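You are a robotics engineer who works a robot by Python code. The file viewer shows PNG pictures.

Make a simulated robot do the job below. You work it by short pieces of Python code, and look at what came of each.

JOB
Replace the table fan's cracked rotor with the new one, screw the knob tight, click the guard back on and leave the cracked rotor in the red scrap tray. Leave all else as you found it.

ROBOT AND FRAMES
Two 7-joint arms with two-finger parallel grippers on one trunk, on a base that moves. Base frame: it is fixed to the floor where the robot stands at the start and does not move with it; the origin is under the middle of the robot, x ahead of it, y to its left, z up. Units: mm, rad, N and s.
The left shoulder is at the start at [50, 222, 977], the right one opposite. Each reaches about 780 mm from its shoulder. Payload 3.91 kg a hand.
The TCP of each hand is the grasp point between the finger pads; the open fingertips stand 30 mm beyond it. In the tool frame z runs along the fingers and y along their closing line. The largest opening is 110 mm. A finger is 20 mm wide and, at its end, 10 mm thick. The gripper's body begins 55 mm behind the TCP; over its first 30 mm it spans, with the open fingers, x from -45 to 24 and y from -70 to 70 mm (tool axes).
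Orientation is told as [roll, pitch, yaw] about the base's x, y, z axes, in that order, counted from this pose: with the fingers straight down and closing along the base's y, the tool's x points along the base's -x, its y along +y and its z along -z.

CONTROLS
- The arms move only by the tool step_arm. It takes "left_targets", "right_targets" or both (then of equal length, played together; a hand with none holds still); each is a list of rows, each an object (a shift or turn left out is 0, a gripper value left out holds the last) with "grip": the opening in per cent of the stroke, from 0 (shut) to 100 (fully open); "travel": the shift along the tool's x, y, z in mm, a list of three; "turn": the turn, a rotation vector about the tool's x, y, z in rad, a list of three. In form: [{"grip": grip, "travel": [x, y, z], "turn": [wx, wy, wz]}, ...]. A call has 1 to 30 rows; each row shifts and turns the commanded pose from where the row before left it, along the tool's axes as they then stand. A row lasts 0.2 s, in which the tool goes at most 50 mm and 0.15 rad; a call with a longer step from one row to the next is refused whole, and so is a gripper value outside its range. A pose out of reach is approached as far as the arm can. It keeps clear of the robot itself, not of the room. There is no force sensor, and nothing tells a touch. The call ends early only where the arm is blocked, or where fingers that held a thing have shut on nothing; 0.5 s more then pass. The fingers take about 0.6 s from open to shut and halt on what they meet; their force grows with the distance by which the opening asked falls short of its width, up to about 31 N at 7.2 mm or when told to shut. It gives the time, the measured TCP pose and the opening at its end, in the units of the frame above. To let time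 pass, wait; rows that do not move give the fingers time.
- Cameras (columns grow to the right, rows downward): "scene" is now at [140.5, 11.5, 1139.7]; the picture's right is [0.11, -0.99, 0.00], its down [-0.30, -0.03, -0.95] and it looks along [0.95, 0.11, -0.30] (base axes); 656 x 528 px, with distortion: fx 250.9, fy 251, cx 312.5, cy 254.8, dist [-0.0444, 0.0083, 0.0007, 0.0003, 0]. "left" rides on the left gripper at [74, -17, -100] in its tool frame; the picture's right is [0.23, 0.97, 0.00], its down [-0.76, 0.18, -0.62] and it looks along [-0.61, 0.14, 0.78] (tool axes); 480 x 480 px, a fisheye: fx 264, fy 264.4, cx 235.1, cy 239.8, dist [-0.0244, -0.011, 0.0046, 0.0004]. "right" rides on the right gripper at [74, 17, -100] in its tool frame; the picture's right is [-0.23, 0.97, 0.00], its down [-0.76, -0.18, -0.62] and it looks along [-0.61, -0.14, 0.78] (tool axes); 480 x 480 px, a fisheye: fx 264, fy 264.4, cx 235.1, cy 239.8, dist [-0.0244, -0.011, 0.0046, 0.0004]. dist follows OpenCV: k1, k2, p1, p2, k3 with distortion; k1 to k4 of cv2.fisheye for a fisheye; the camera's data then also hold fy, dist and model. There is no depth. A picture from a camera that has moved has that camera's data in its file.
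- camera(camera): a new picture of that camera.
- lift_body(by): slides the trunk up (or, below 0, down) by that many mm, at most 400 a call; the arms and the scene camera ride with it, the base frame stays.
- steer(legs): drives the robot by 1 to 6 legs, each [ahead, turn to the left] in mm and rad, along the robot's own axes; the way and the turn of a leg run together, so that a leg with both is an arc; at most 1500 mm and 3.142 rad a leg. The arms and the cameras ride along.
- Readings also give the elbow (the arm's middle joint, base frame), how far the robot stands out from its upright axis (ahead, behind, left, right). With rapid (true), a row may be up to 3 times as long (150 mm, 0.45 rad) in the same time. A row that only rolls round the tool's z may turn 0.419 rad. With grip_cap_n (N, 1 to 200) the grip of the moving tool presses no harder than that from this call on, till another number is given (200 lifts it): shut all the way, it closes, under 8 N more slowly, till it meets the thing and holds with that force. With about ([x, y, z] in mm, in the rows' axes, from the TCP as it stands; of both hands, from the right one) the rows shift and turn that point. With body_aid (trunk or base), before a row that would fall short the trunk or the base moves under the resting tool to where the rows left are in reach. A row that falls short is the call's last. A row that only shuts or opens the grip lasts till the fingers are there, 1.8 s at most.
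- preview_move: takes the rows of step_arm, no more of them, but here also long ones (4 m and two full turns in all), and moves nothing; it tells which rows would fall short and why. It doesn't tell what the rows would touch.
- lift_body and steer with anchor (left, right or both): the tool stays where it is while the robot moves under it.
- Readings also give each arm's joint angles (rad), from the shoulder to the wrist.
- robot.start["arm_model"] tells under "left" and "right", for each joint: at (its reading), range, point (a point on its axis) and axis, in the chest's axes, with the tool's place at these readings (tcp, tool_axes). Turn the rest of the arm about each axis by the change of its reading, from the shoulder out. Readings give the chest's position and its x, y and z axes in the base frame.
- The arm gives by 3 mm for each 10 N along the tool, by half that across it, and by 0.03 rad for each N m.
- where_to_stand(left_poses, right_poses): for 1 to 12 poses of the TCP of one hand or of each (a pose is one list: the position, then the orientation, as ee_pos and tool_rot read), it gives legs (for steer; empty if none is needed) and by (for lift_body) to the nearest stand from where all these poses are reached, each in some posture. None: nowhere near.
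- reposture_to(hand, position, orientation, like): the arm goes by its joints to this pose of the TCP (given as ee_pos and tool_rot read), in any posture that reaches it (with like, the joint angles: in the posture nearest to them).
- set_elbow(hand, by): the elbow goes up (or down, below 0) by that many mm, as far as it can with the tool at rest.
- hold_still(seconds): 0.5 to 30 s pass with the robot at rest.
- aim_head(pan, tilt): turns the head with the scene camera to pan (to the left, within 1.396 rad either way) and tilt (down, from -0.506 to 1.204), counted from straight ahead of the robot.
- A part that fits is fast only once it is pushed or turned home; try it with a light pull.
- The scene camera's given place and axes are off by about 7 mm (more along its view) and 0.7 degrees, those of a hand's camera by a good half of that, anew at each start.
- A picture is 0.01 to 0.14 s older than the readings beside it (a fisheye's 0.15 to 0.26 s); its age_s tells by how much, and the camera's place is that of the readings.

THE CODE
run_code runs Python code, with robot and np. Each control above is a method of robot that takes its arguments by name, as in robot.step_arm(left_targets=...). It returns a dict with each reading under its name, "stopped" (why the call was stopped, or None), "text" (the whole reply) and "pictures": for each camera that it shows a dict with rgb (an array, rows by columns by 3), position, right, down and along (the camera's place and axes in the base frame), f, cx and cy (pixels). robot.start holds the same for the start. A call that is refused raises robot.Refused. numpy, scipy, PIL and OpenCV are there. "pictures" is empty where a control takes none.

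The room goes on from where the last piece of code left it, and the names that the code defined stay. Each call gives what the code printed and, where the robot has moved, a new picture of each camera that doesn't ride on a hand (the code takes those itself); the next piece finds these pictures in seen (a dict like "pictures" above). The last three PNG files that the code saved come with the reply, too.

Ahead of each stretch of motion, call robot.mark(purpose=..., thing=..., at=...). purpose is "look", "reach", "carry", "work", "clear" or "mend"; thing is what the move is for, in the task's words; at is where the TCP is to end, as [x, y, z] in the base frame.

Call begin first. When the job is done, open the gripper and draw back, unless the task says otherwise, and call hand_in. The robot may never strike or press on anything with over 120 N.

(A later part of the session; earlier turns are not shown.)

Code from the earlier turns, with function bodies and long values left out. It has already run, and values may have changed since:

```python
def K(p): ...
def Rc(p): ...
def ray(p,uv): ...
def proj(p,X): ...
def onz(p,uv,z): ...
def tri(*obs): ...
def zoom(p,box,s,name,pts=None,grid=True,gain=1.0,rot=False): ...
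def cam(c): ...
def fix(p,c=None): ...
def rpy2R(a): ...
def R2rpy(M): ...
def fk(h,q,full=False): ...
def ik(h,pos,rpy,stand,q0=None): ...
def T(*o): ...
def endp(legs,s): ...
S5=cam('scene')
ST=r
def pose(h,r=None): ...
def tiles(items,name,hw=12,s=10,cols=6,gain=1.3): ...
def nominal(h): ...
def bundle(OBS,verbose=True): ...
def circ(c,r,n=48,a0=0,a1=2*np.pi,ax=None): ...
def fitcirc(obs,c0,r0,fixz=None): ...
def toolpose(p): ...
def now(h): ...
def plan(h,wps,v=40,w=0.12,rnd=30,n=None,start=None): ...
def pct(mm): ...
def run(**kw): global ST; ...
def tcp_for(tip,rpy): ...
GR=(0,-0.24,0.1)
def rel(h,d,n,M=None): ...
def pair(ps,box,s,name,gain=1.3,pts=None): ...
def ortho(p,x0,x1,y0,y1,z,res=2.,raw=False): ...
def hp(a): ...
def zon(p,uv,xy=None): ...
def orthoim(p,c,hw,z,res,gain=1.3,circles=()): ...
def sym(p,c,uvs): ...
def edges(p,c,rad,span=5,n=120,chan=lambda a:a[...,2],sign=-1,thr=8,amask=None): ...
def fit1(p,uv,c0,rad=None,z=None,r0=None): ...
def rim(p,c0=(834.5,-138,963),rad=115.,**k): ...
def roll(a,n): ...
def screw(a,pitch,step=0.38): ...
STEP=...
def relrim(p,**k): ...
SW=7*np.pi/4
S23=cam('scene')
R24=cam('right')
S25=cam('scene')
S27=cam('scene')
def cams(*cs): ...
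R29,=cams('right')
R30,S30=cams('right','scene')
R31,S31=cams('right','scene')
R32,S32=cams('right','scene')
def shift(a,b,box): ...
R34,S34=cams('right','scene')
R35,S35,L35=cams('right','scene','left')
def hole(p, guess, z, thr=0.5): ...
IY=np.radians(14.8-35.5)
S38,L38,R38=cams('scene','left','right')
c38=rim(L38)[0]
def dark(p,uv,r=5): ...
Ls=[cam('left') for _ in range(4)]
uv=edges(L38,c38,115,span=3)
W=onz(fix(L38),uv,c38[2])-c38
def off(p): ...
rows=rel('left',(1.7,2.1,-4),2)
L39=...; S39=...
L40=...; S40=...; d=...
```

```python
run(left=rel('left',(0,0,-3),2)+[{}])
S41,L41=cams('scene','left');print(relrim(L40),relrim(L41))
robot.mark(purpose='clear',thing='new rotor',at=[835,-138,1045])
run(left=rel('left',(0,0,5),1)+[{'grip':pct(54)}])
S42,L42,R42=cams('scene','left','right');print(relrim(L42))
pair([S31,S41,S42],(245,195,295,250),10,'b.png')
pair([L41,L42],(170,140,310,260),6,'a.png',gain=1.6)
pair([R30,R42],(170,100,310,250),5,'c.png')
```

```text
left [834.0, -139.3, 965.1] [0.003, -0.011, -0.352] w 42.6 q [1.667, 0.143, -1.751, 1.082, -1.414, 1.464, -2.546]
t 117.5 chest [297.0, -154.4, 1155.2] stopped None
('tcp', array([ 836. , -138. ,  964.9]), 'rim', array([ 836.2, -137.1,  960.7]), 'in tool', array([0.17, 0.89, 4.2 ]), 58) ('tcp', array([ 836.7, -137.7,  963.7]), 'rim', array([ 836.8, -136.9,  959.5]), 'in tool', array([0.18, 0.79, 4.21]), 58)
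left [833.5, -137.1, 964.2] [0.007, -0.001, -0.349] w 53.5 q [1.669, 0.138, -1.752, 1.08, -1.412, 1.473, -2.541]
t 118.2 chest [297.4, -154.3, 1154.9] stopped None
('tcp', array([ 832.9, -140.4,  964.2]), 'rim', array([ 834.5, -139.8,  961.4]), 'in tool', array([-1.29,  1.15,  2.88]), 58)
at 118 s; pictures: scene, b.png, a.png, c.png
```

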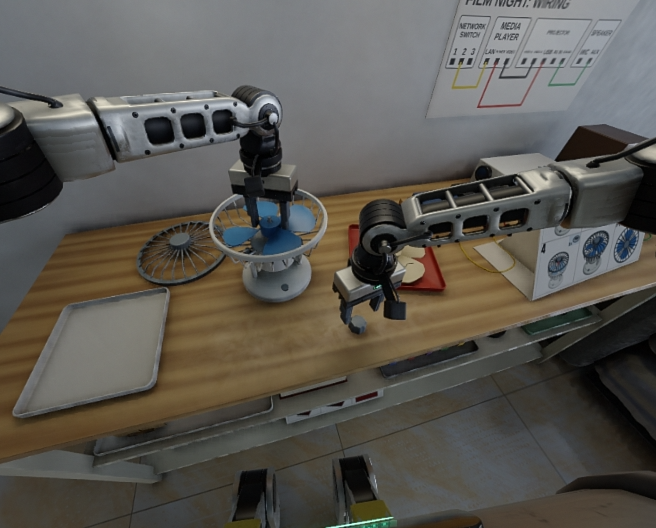

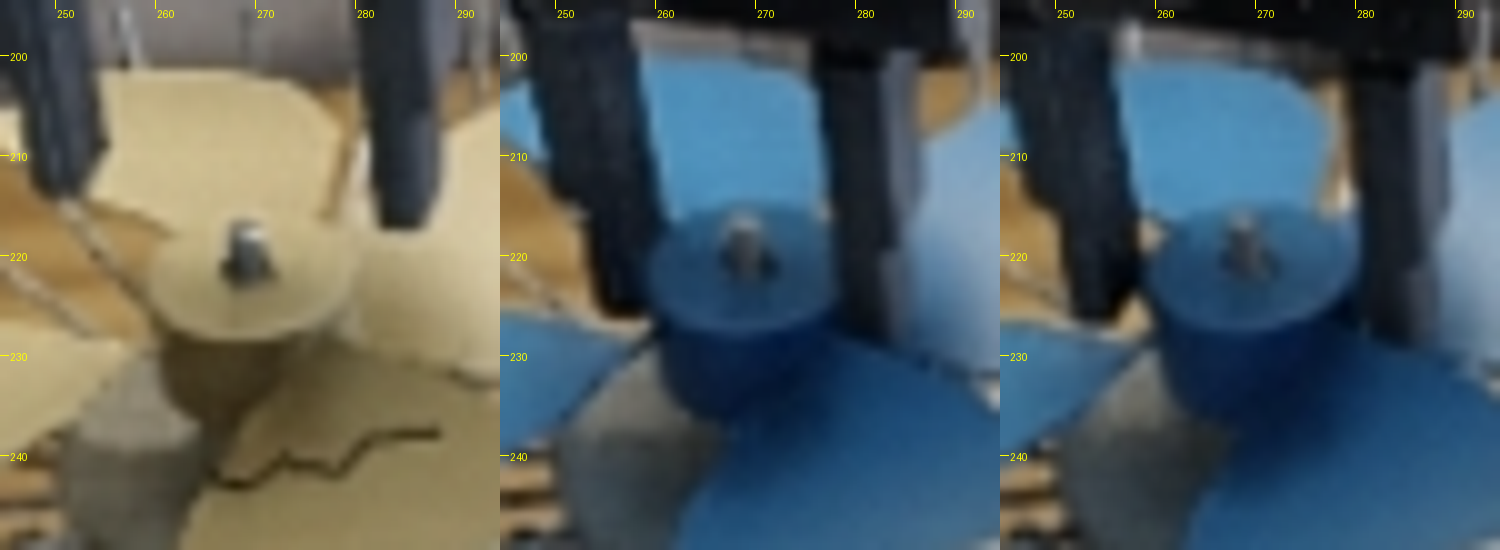

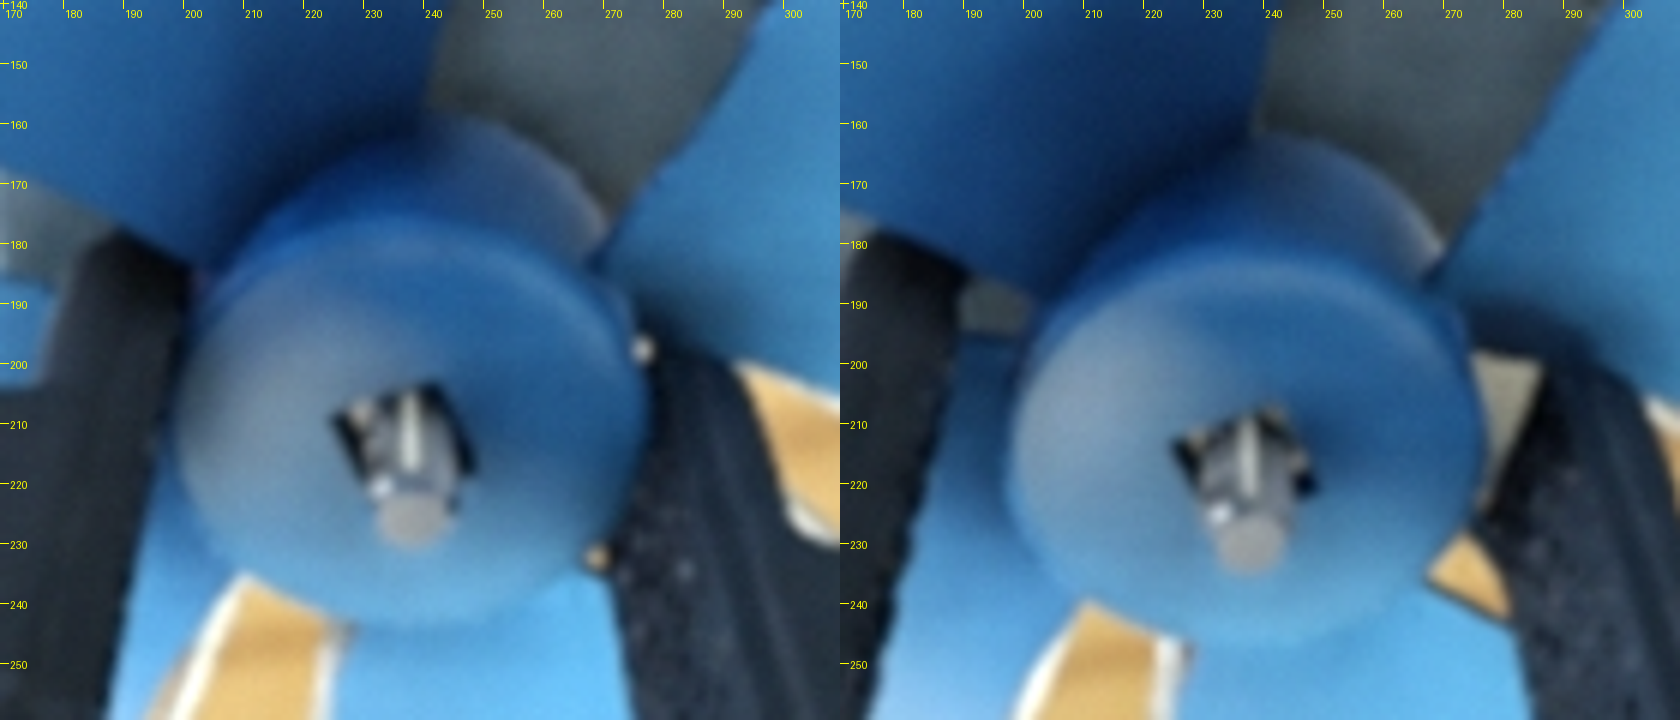

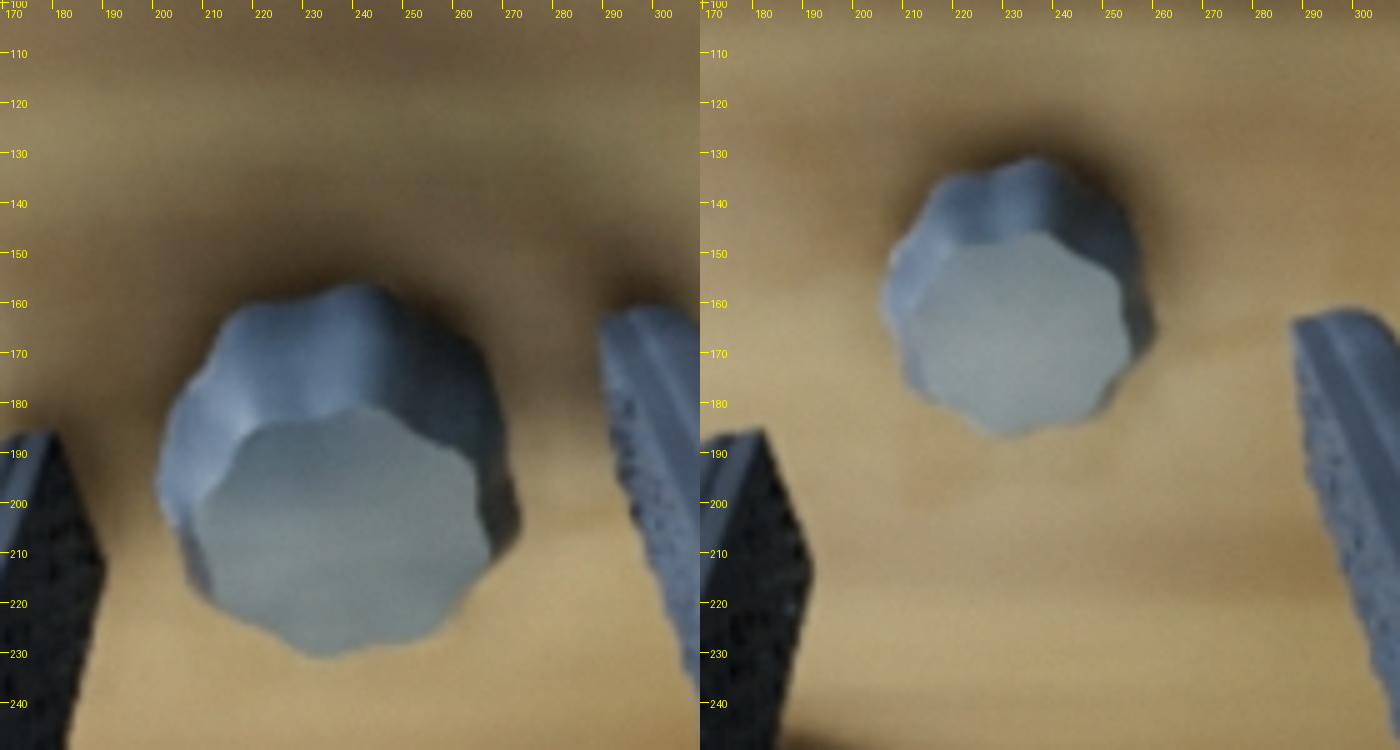

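```python
t29,M29=toolpose(R29); k29=onz(fix(R29),(237.7,204.6),t29[2]-13); print('knob top in tool',(k29-t29)@M29)
k42=onz(fix(R42),(232.3,166.6),801); print(k42,k29,toolpose(R42)[0])
KG2=np.r_[k42[:2]-(k29-t29)[:2],814]
robot.mark(purpose='reach',thing='knob',at=list(KG2))
tl=now('left')[0]
rl=plan('left',[((tl[0],tl[1],1050),(0,0,IY)),((943,111.3,1040),GR),((943,111.3,885),GR)],v=36,rnd=25); rl[6]['grip']=pct(68)
rr_=plan('right',[(KG2,(0,0,0.309))],n=len(rl)); rr_[4]['grip']=pct(48)
run(left=rl+[{}],right=rr_+[{}])
S43,R43=cams('scene','right');t,M=toolpose(R43);print(t)
pair([R29,R43],(170,110,310,250),6,'c.png')
pair([S27,S43],(195,170,340,315),5,'a.png')
```

```text
knob top in tool [ 0.52  -0.073 13.002]
[ 668.744 -301.089  801.   ] [ 666.799 -302.16   800.989] [ 667.898 -297.862  863.444]
left [943.6, 114.0, 884.6] [-0.007, -0.237, 0.1] w 67.5 q [1.491, 0.483, -1.778, 0.787, -1.548, 1.129, -2.686]
right [670.1, -302.4, 813.2] [-0.003, 0.001, 0.308] w 47.6 q [1.494, 0.641, -2.014, 1.913, -1.81, 1.136, -2.135]
t 122.0 chest [297.9, -153.9, 1157.4] stopped None
[ 671.36  -302.016  814.8  ]
at 122 s; pictures: scene, c.png, a.png
```

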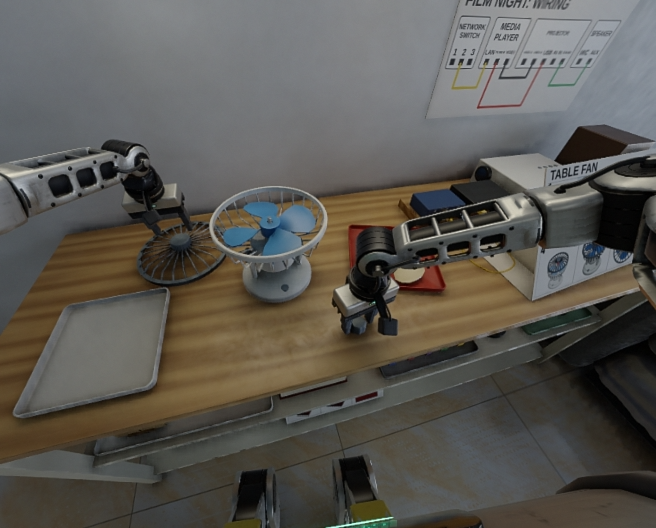

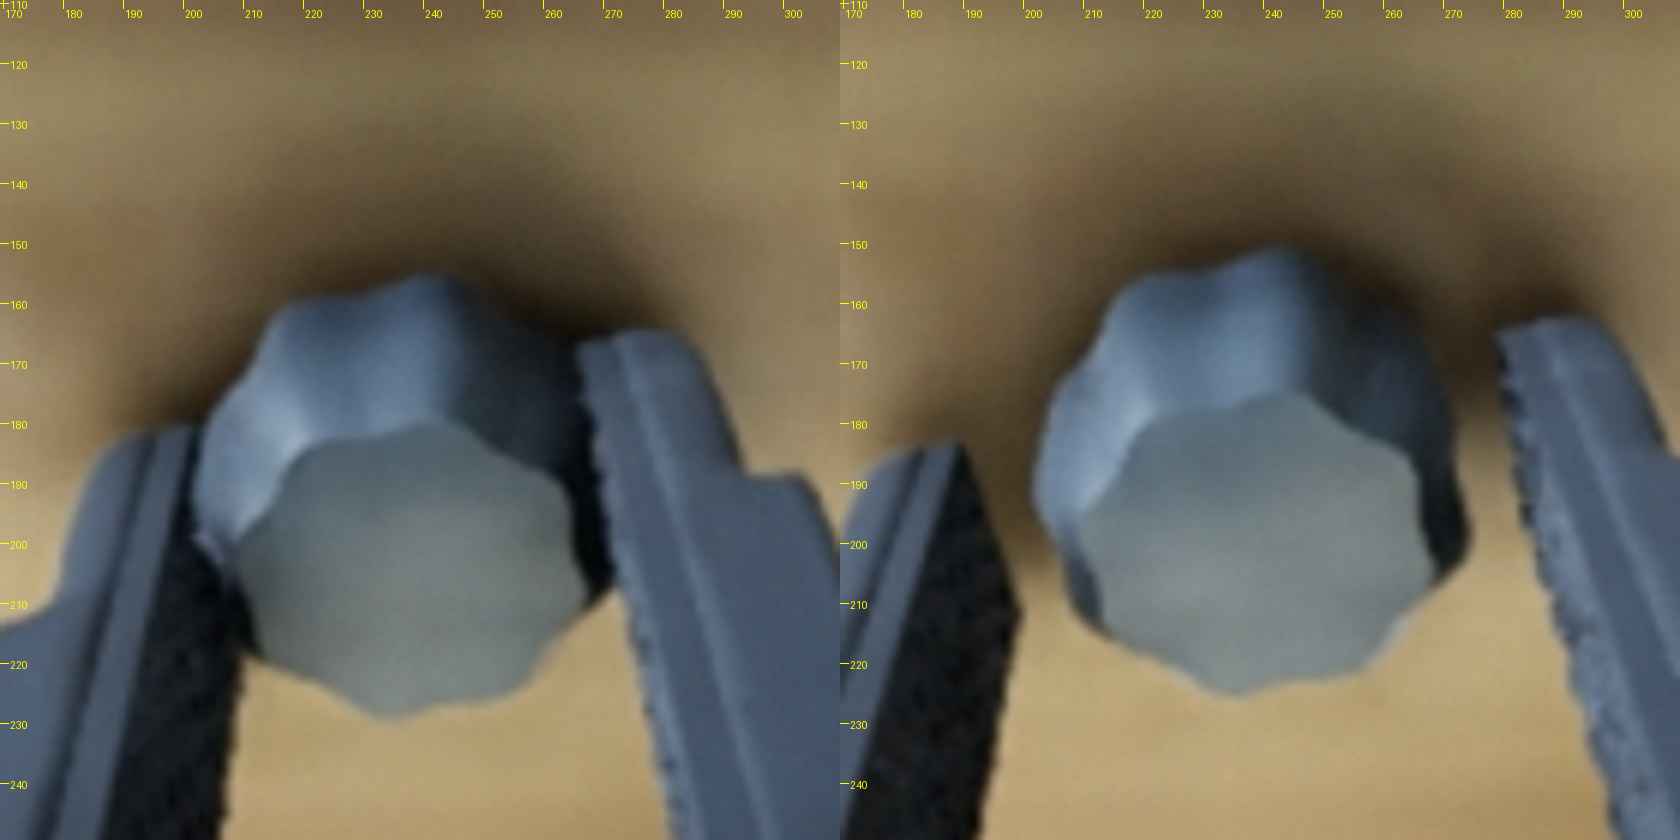

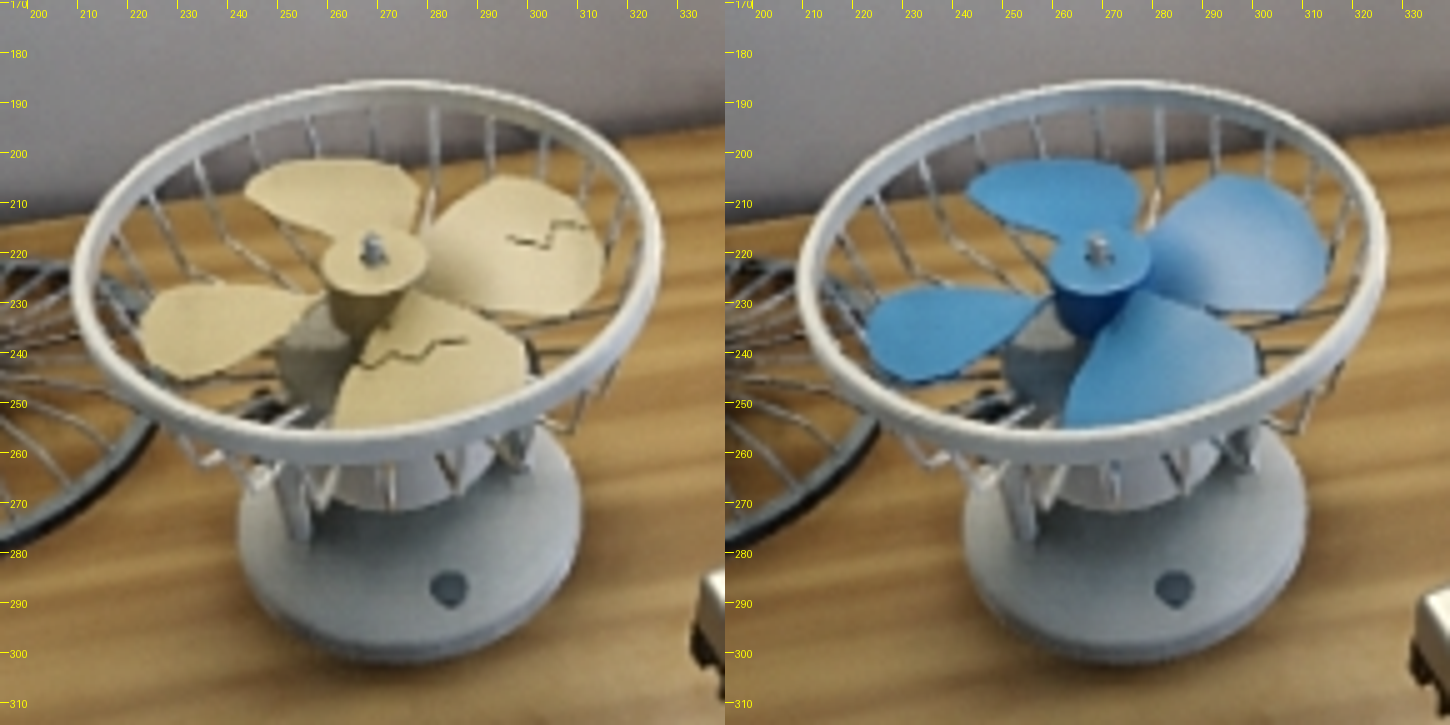

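```python
run(right=[{'travel':[2.0,0.8,0.5]},{},{'grip':0},{}])
S44,R44=cams('scene','right');print('knob in hand shift px',shift(R29,R44,(212,150,262,235)))
robot.mark(purpose='carry',thing='knob',at=[835,-137.7,989])
o=(0,0,0.52)
if 31<ST['right_grip_width']<36:
    run(right=plan('right',[((669.5,-301.5,1045),(0,0,0.35)),((835,-137.7,1045),o),((835,-137.7,1004),o)],v=36,rnd=25)+[{},{}])
S45,R45=cams('scene','right');print(relrim(R45),R2rpy(toolpose(R45)[1]))
pair([R29,R44,R45],(170,110,310,250),4,'c.png')
pair([S25,S45],(235,170,305,255),11,'b.png')
```

```text
right [667.8, -302.4, 811.4] [-0.003, -0.001, 0.308] w 33.3 q [1.492, 0.646, -2.018, 1.922, -1.819, 1.136, -2.126]
t 123.3 chest [297.9, -154.0, 1157.4] stopped None
knob in hand shift px (array([0.17, 1.65], dtype=float32), 0.992)
right [833.3, -135.9, 1004.0] [0.0, 0.002, 0.522] w 33.3 q [1.728, -0.059, -1.742, 0.866, -1.332, 1.538, -2.779]
t 127.2 chest [296.0, -153.6, 1157.0] stopped None
('tcp', array([ 833.6, -135.9, 1005. ]), 'rim', array([ 835. , -137.3,  962. ]), 'in tool', array([-0.47, -1.98, 43.06]), 72) [ 0.002 -0.001  0.521]
at 127 s; pictures: scene, c.png, b.png
```

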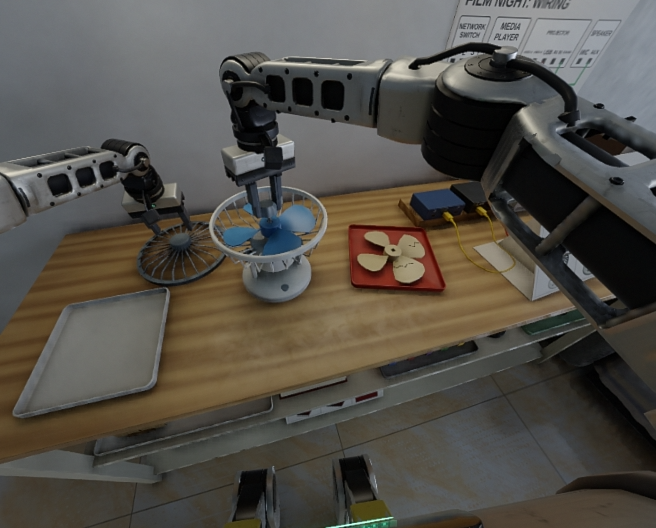

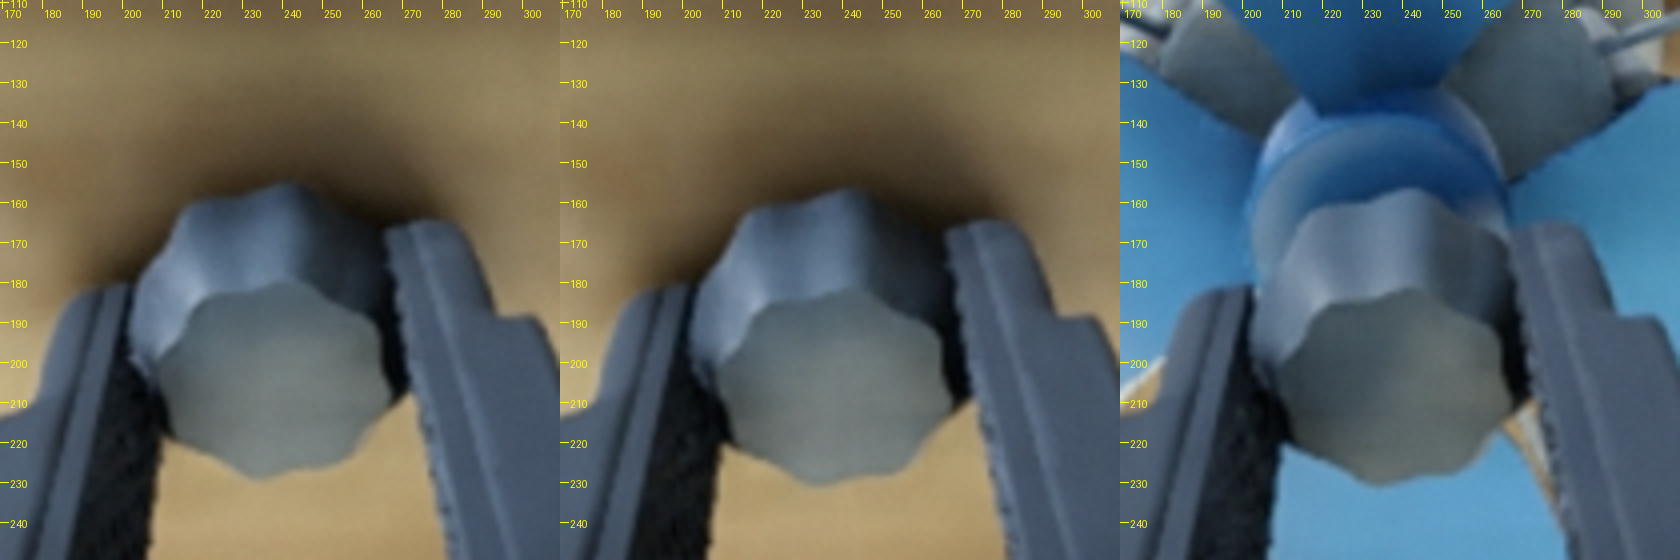

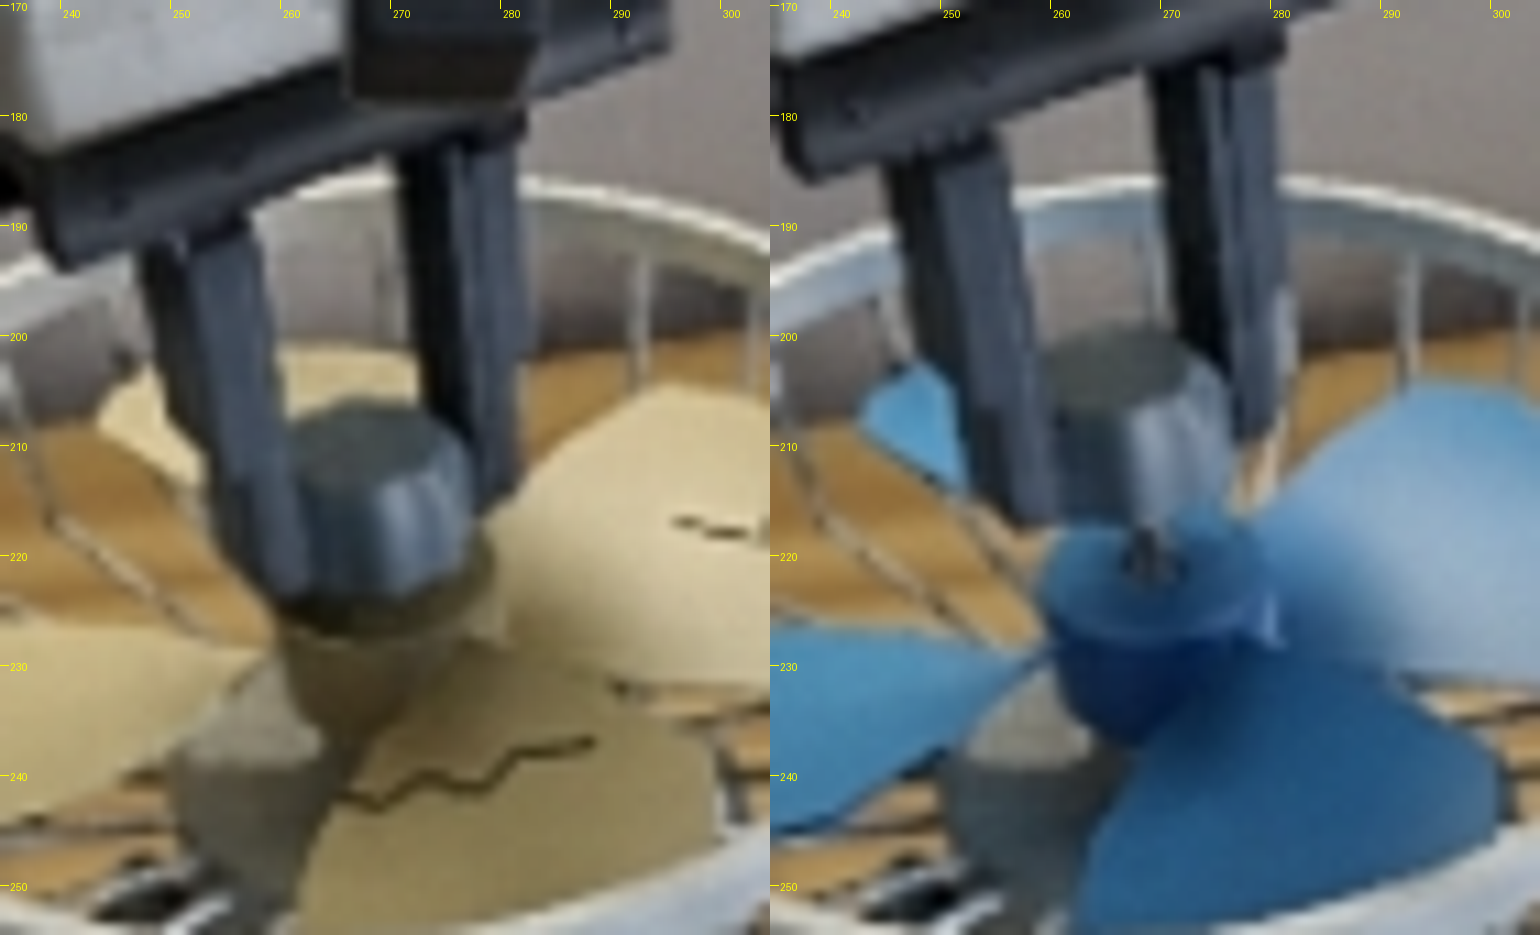

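```python
run(right=[{'travel':[0.05,-0.8,3.5]}]*2+[{},{}])
S46,R46=cams('scene','right');q=relrim(R46);print(q)
e=q[5][:2]-[-0.6,-0.3]
if np.hypot(*e)<1.0:
    dz=q[5][2]-23.3
    run(right=[{'travel':[float(e[0]*.7),float(e[1]*.7),2]}]+[{'travel':[0,0,float((dz-2)/4)]}]*4+[{},{}])
    S46,R46=cams('scene','right');print(relrim(R46))
pair([R24,R46],(170,110,310,250),6,'c.png')
pair([S25,S46],(235,170,305,255),11,'b.png')
```

```text
right [834.9, -138.8, 996.1] [0.0, 0.003, 0.52] w 33.3 q [1.716, -0.058, -1.747, 0.86, -1.339, 1.527, -2.786]
t 128.1 chest [296.0, -153.6, 1157.0] stopped None
('tcp', array([ 835.2, -137.5,  997.9]), 'rim', array([ 834.7, -136.8,  962.4]), 'in tool', array([ 0.07,  0.76, 35.56]), 66)
at 128 s; pictures: scene, c.png, b.png
```

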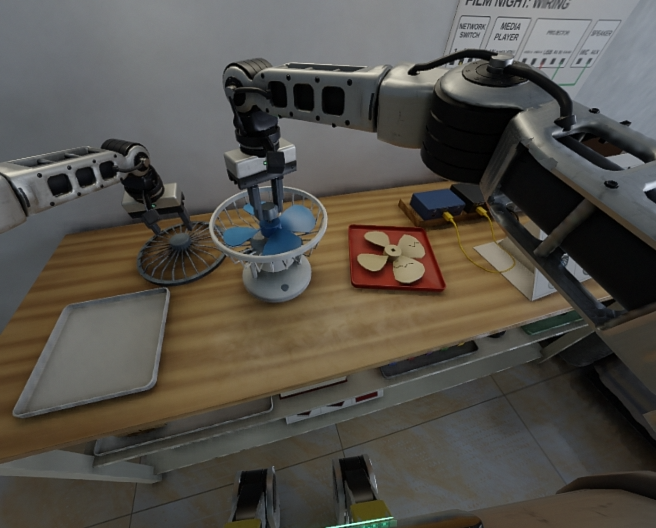

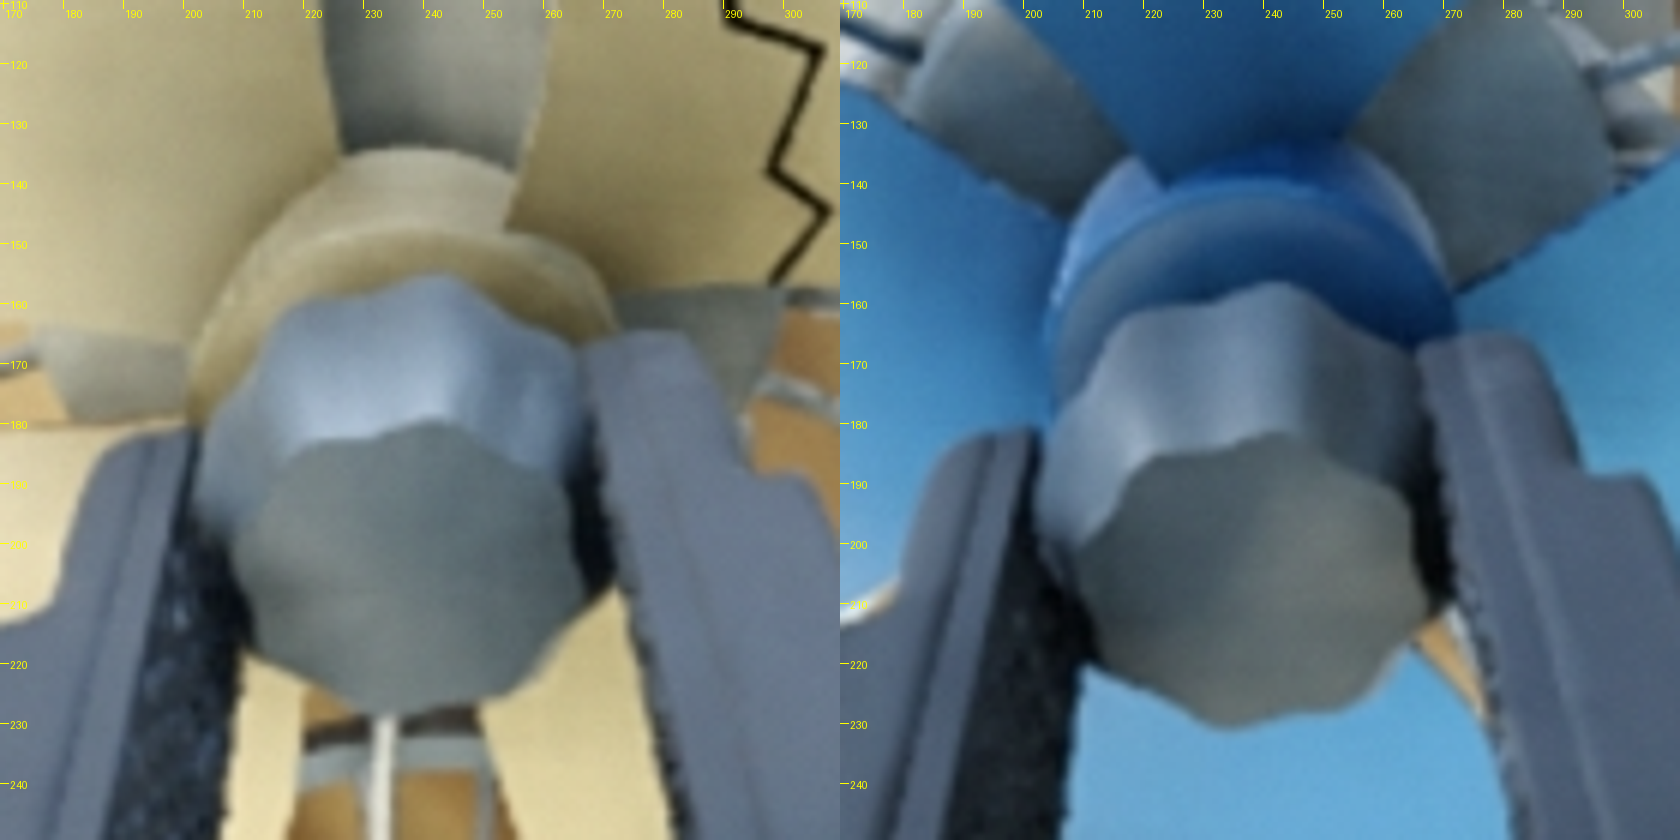

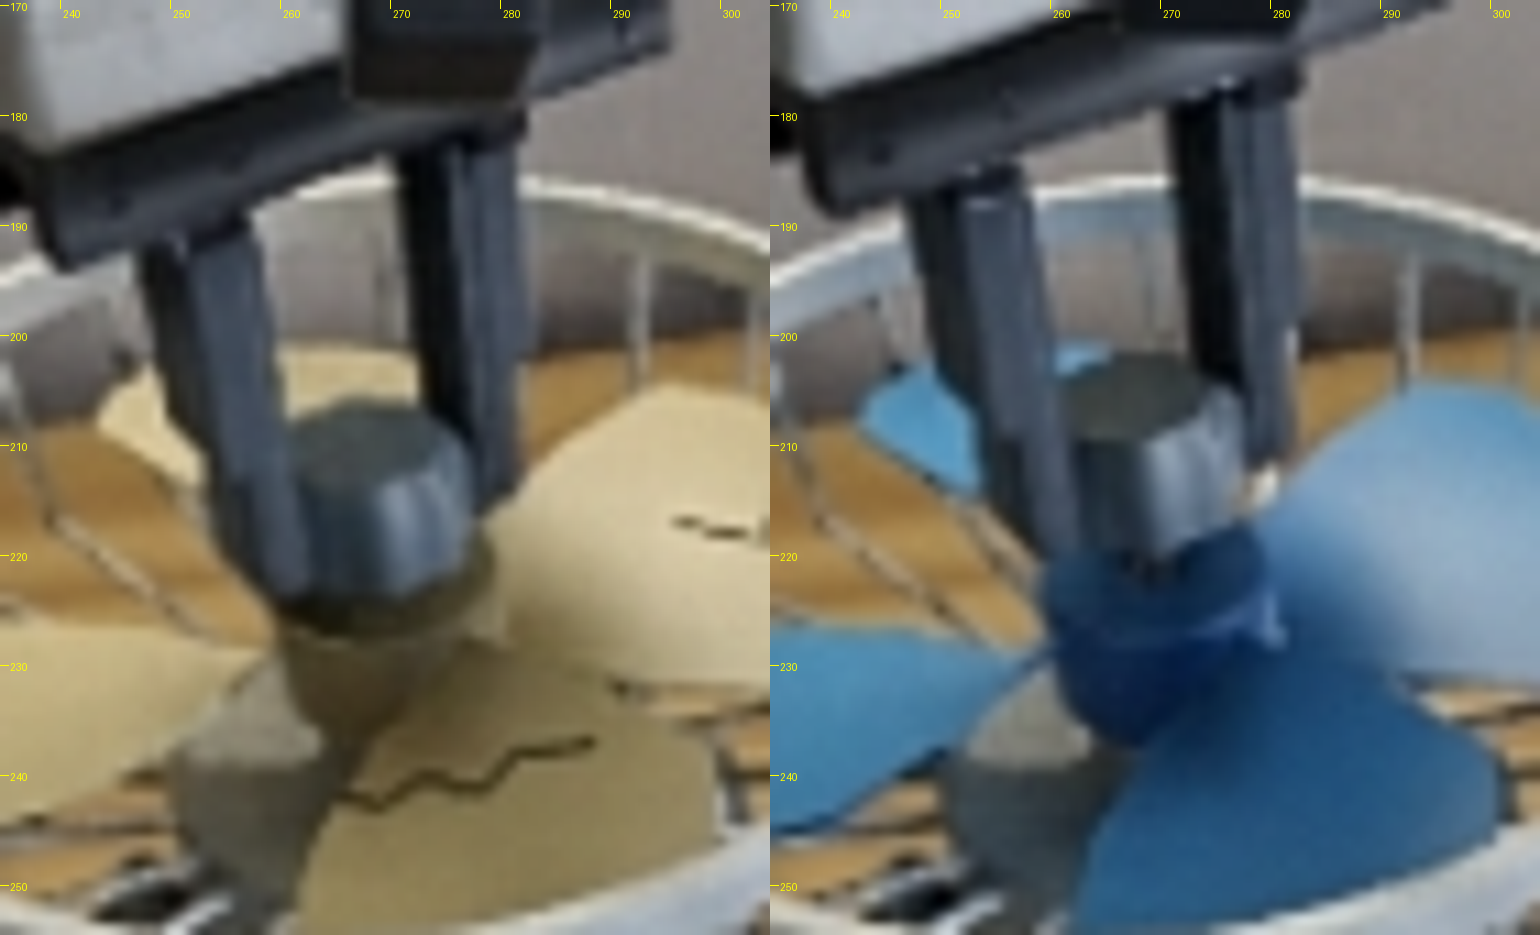

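```python
run(right=[{'travel':[0.4,0.6,1.5]}]+[{'travel':[0,0,2.65]}]*4+[{},{}])
S47,R47=cams('scene','right');print(relrim(R47),shift(R44,R47,(212,165,262,215)))
pair([R24,R47],(170,110,310,250),6,'c.png')
pair([S23,S47],(235,170,305,255),11,'b.png')
```

```text
right [832.5, -138.1, 986.3] [0.0, 0.003, 0.522] w 33.3 q [1.696, -0.056, -1.756, 0.869, -1.347, 1.51, -2.78]
t 129.6 chest [295.6, -153.7, 1157.1] stopped None
('tcp', array([ 833.8, -138.2,  987.4]), 'rim', array([ 834.9, -137.8,  962.6]), 'in tool', array([-1.1 , -0.19, 24.8 ]), 62) (array([ 3.33, -2.27], dtype=float32), 0.772)
at 130 s; pictures: scene, c.png, b.png
```

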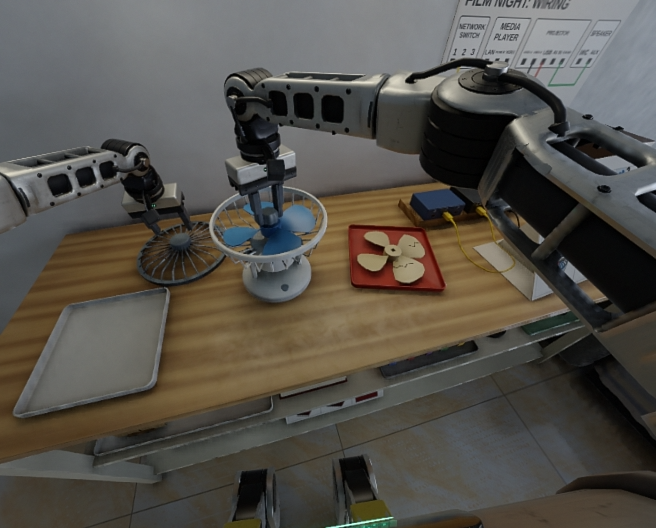

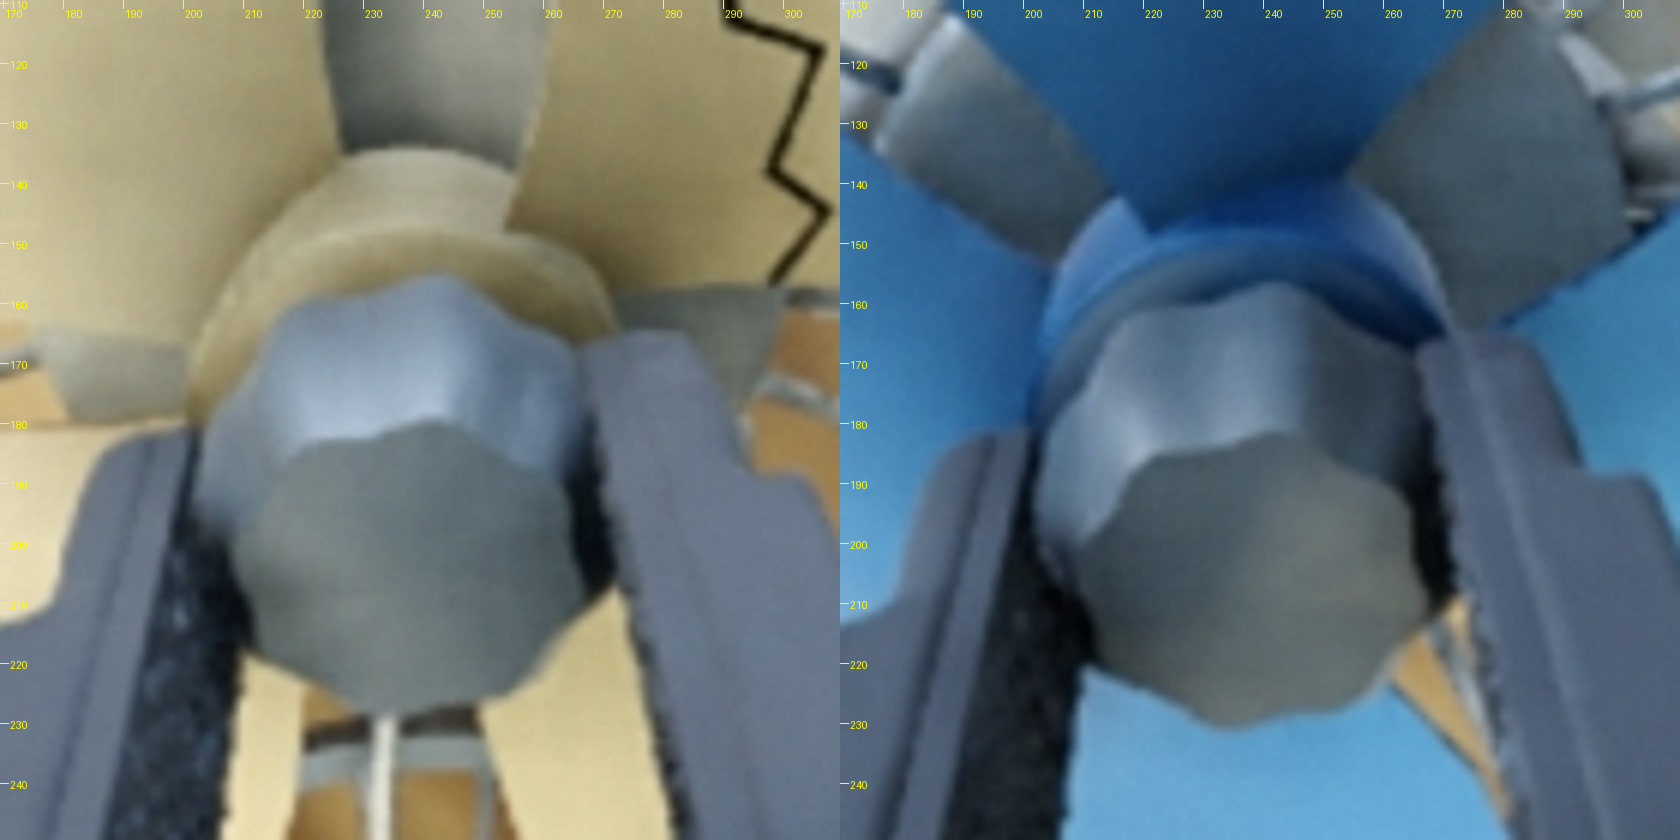

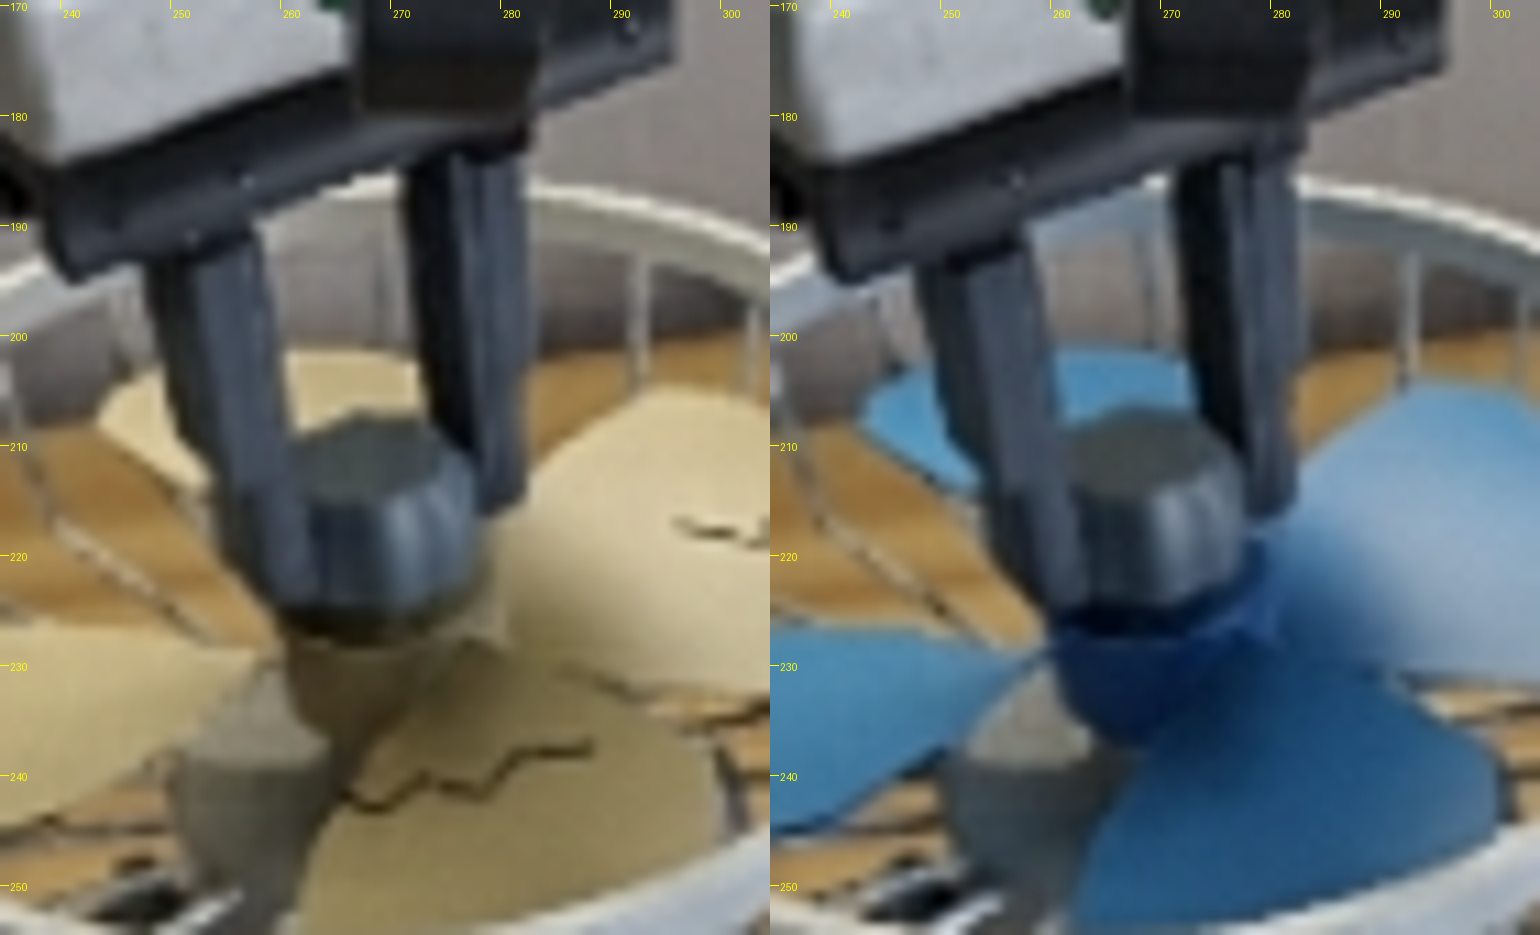

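```python
robot.mark(purpose='work',thing='knob',at=[834.5,-137.8,983])
run(right=screw(-SW,1.7,STEP)+[{}])
S48,R48=cams('scene','right');print(relrim(R48))
def btn(p):
    a=p['rgb'][279:297,272:298].astype(float).mean(2); w=np.clip(np.median(a)*.8-a,0,None); Y,Xx=np.mgrid[279:297,272:298]
    return (np.array([(w*Xx).sum(),(w*Y).sum()])/w.sum()).round(2)
print(btn(S5),btn(S47),btn(S48))
pair([R47,R48],(170,110,310,250),6,'c.png')
pair([S47,S48],(195,150,340,315),5,'a.png')
```

```text
right [833.1, -138.2, 984.1] [0.0, 0.004, 1.308] w 33.3 q [1.88, -0.136, -2.18, 0.867, -0.901, 1.325, 2.628]
t 133.2 chest [295.6, -153.8, 1157.0] stopped None
('tcp', array([ 834.7, -137.9,  986.1]), 'rim', array([ 835.3, -137.3,  962.4]), 'in tool', array([-0.8 , -0.29, 23.74]), 61)
[281.91 285.64] [282.31 285.6 ] [282.1  285.51]
at 133 s; pictures: scene, c.png, a.png
```

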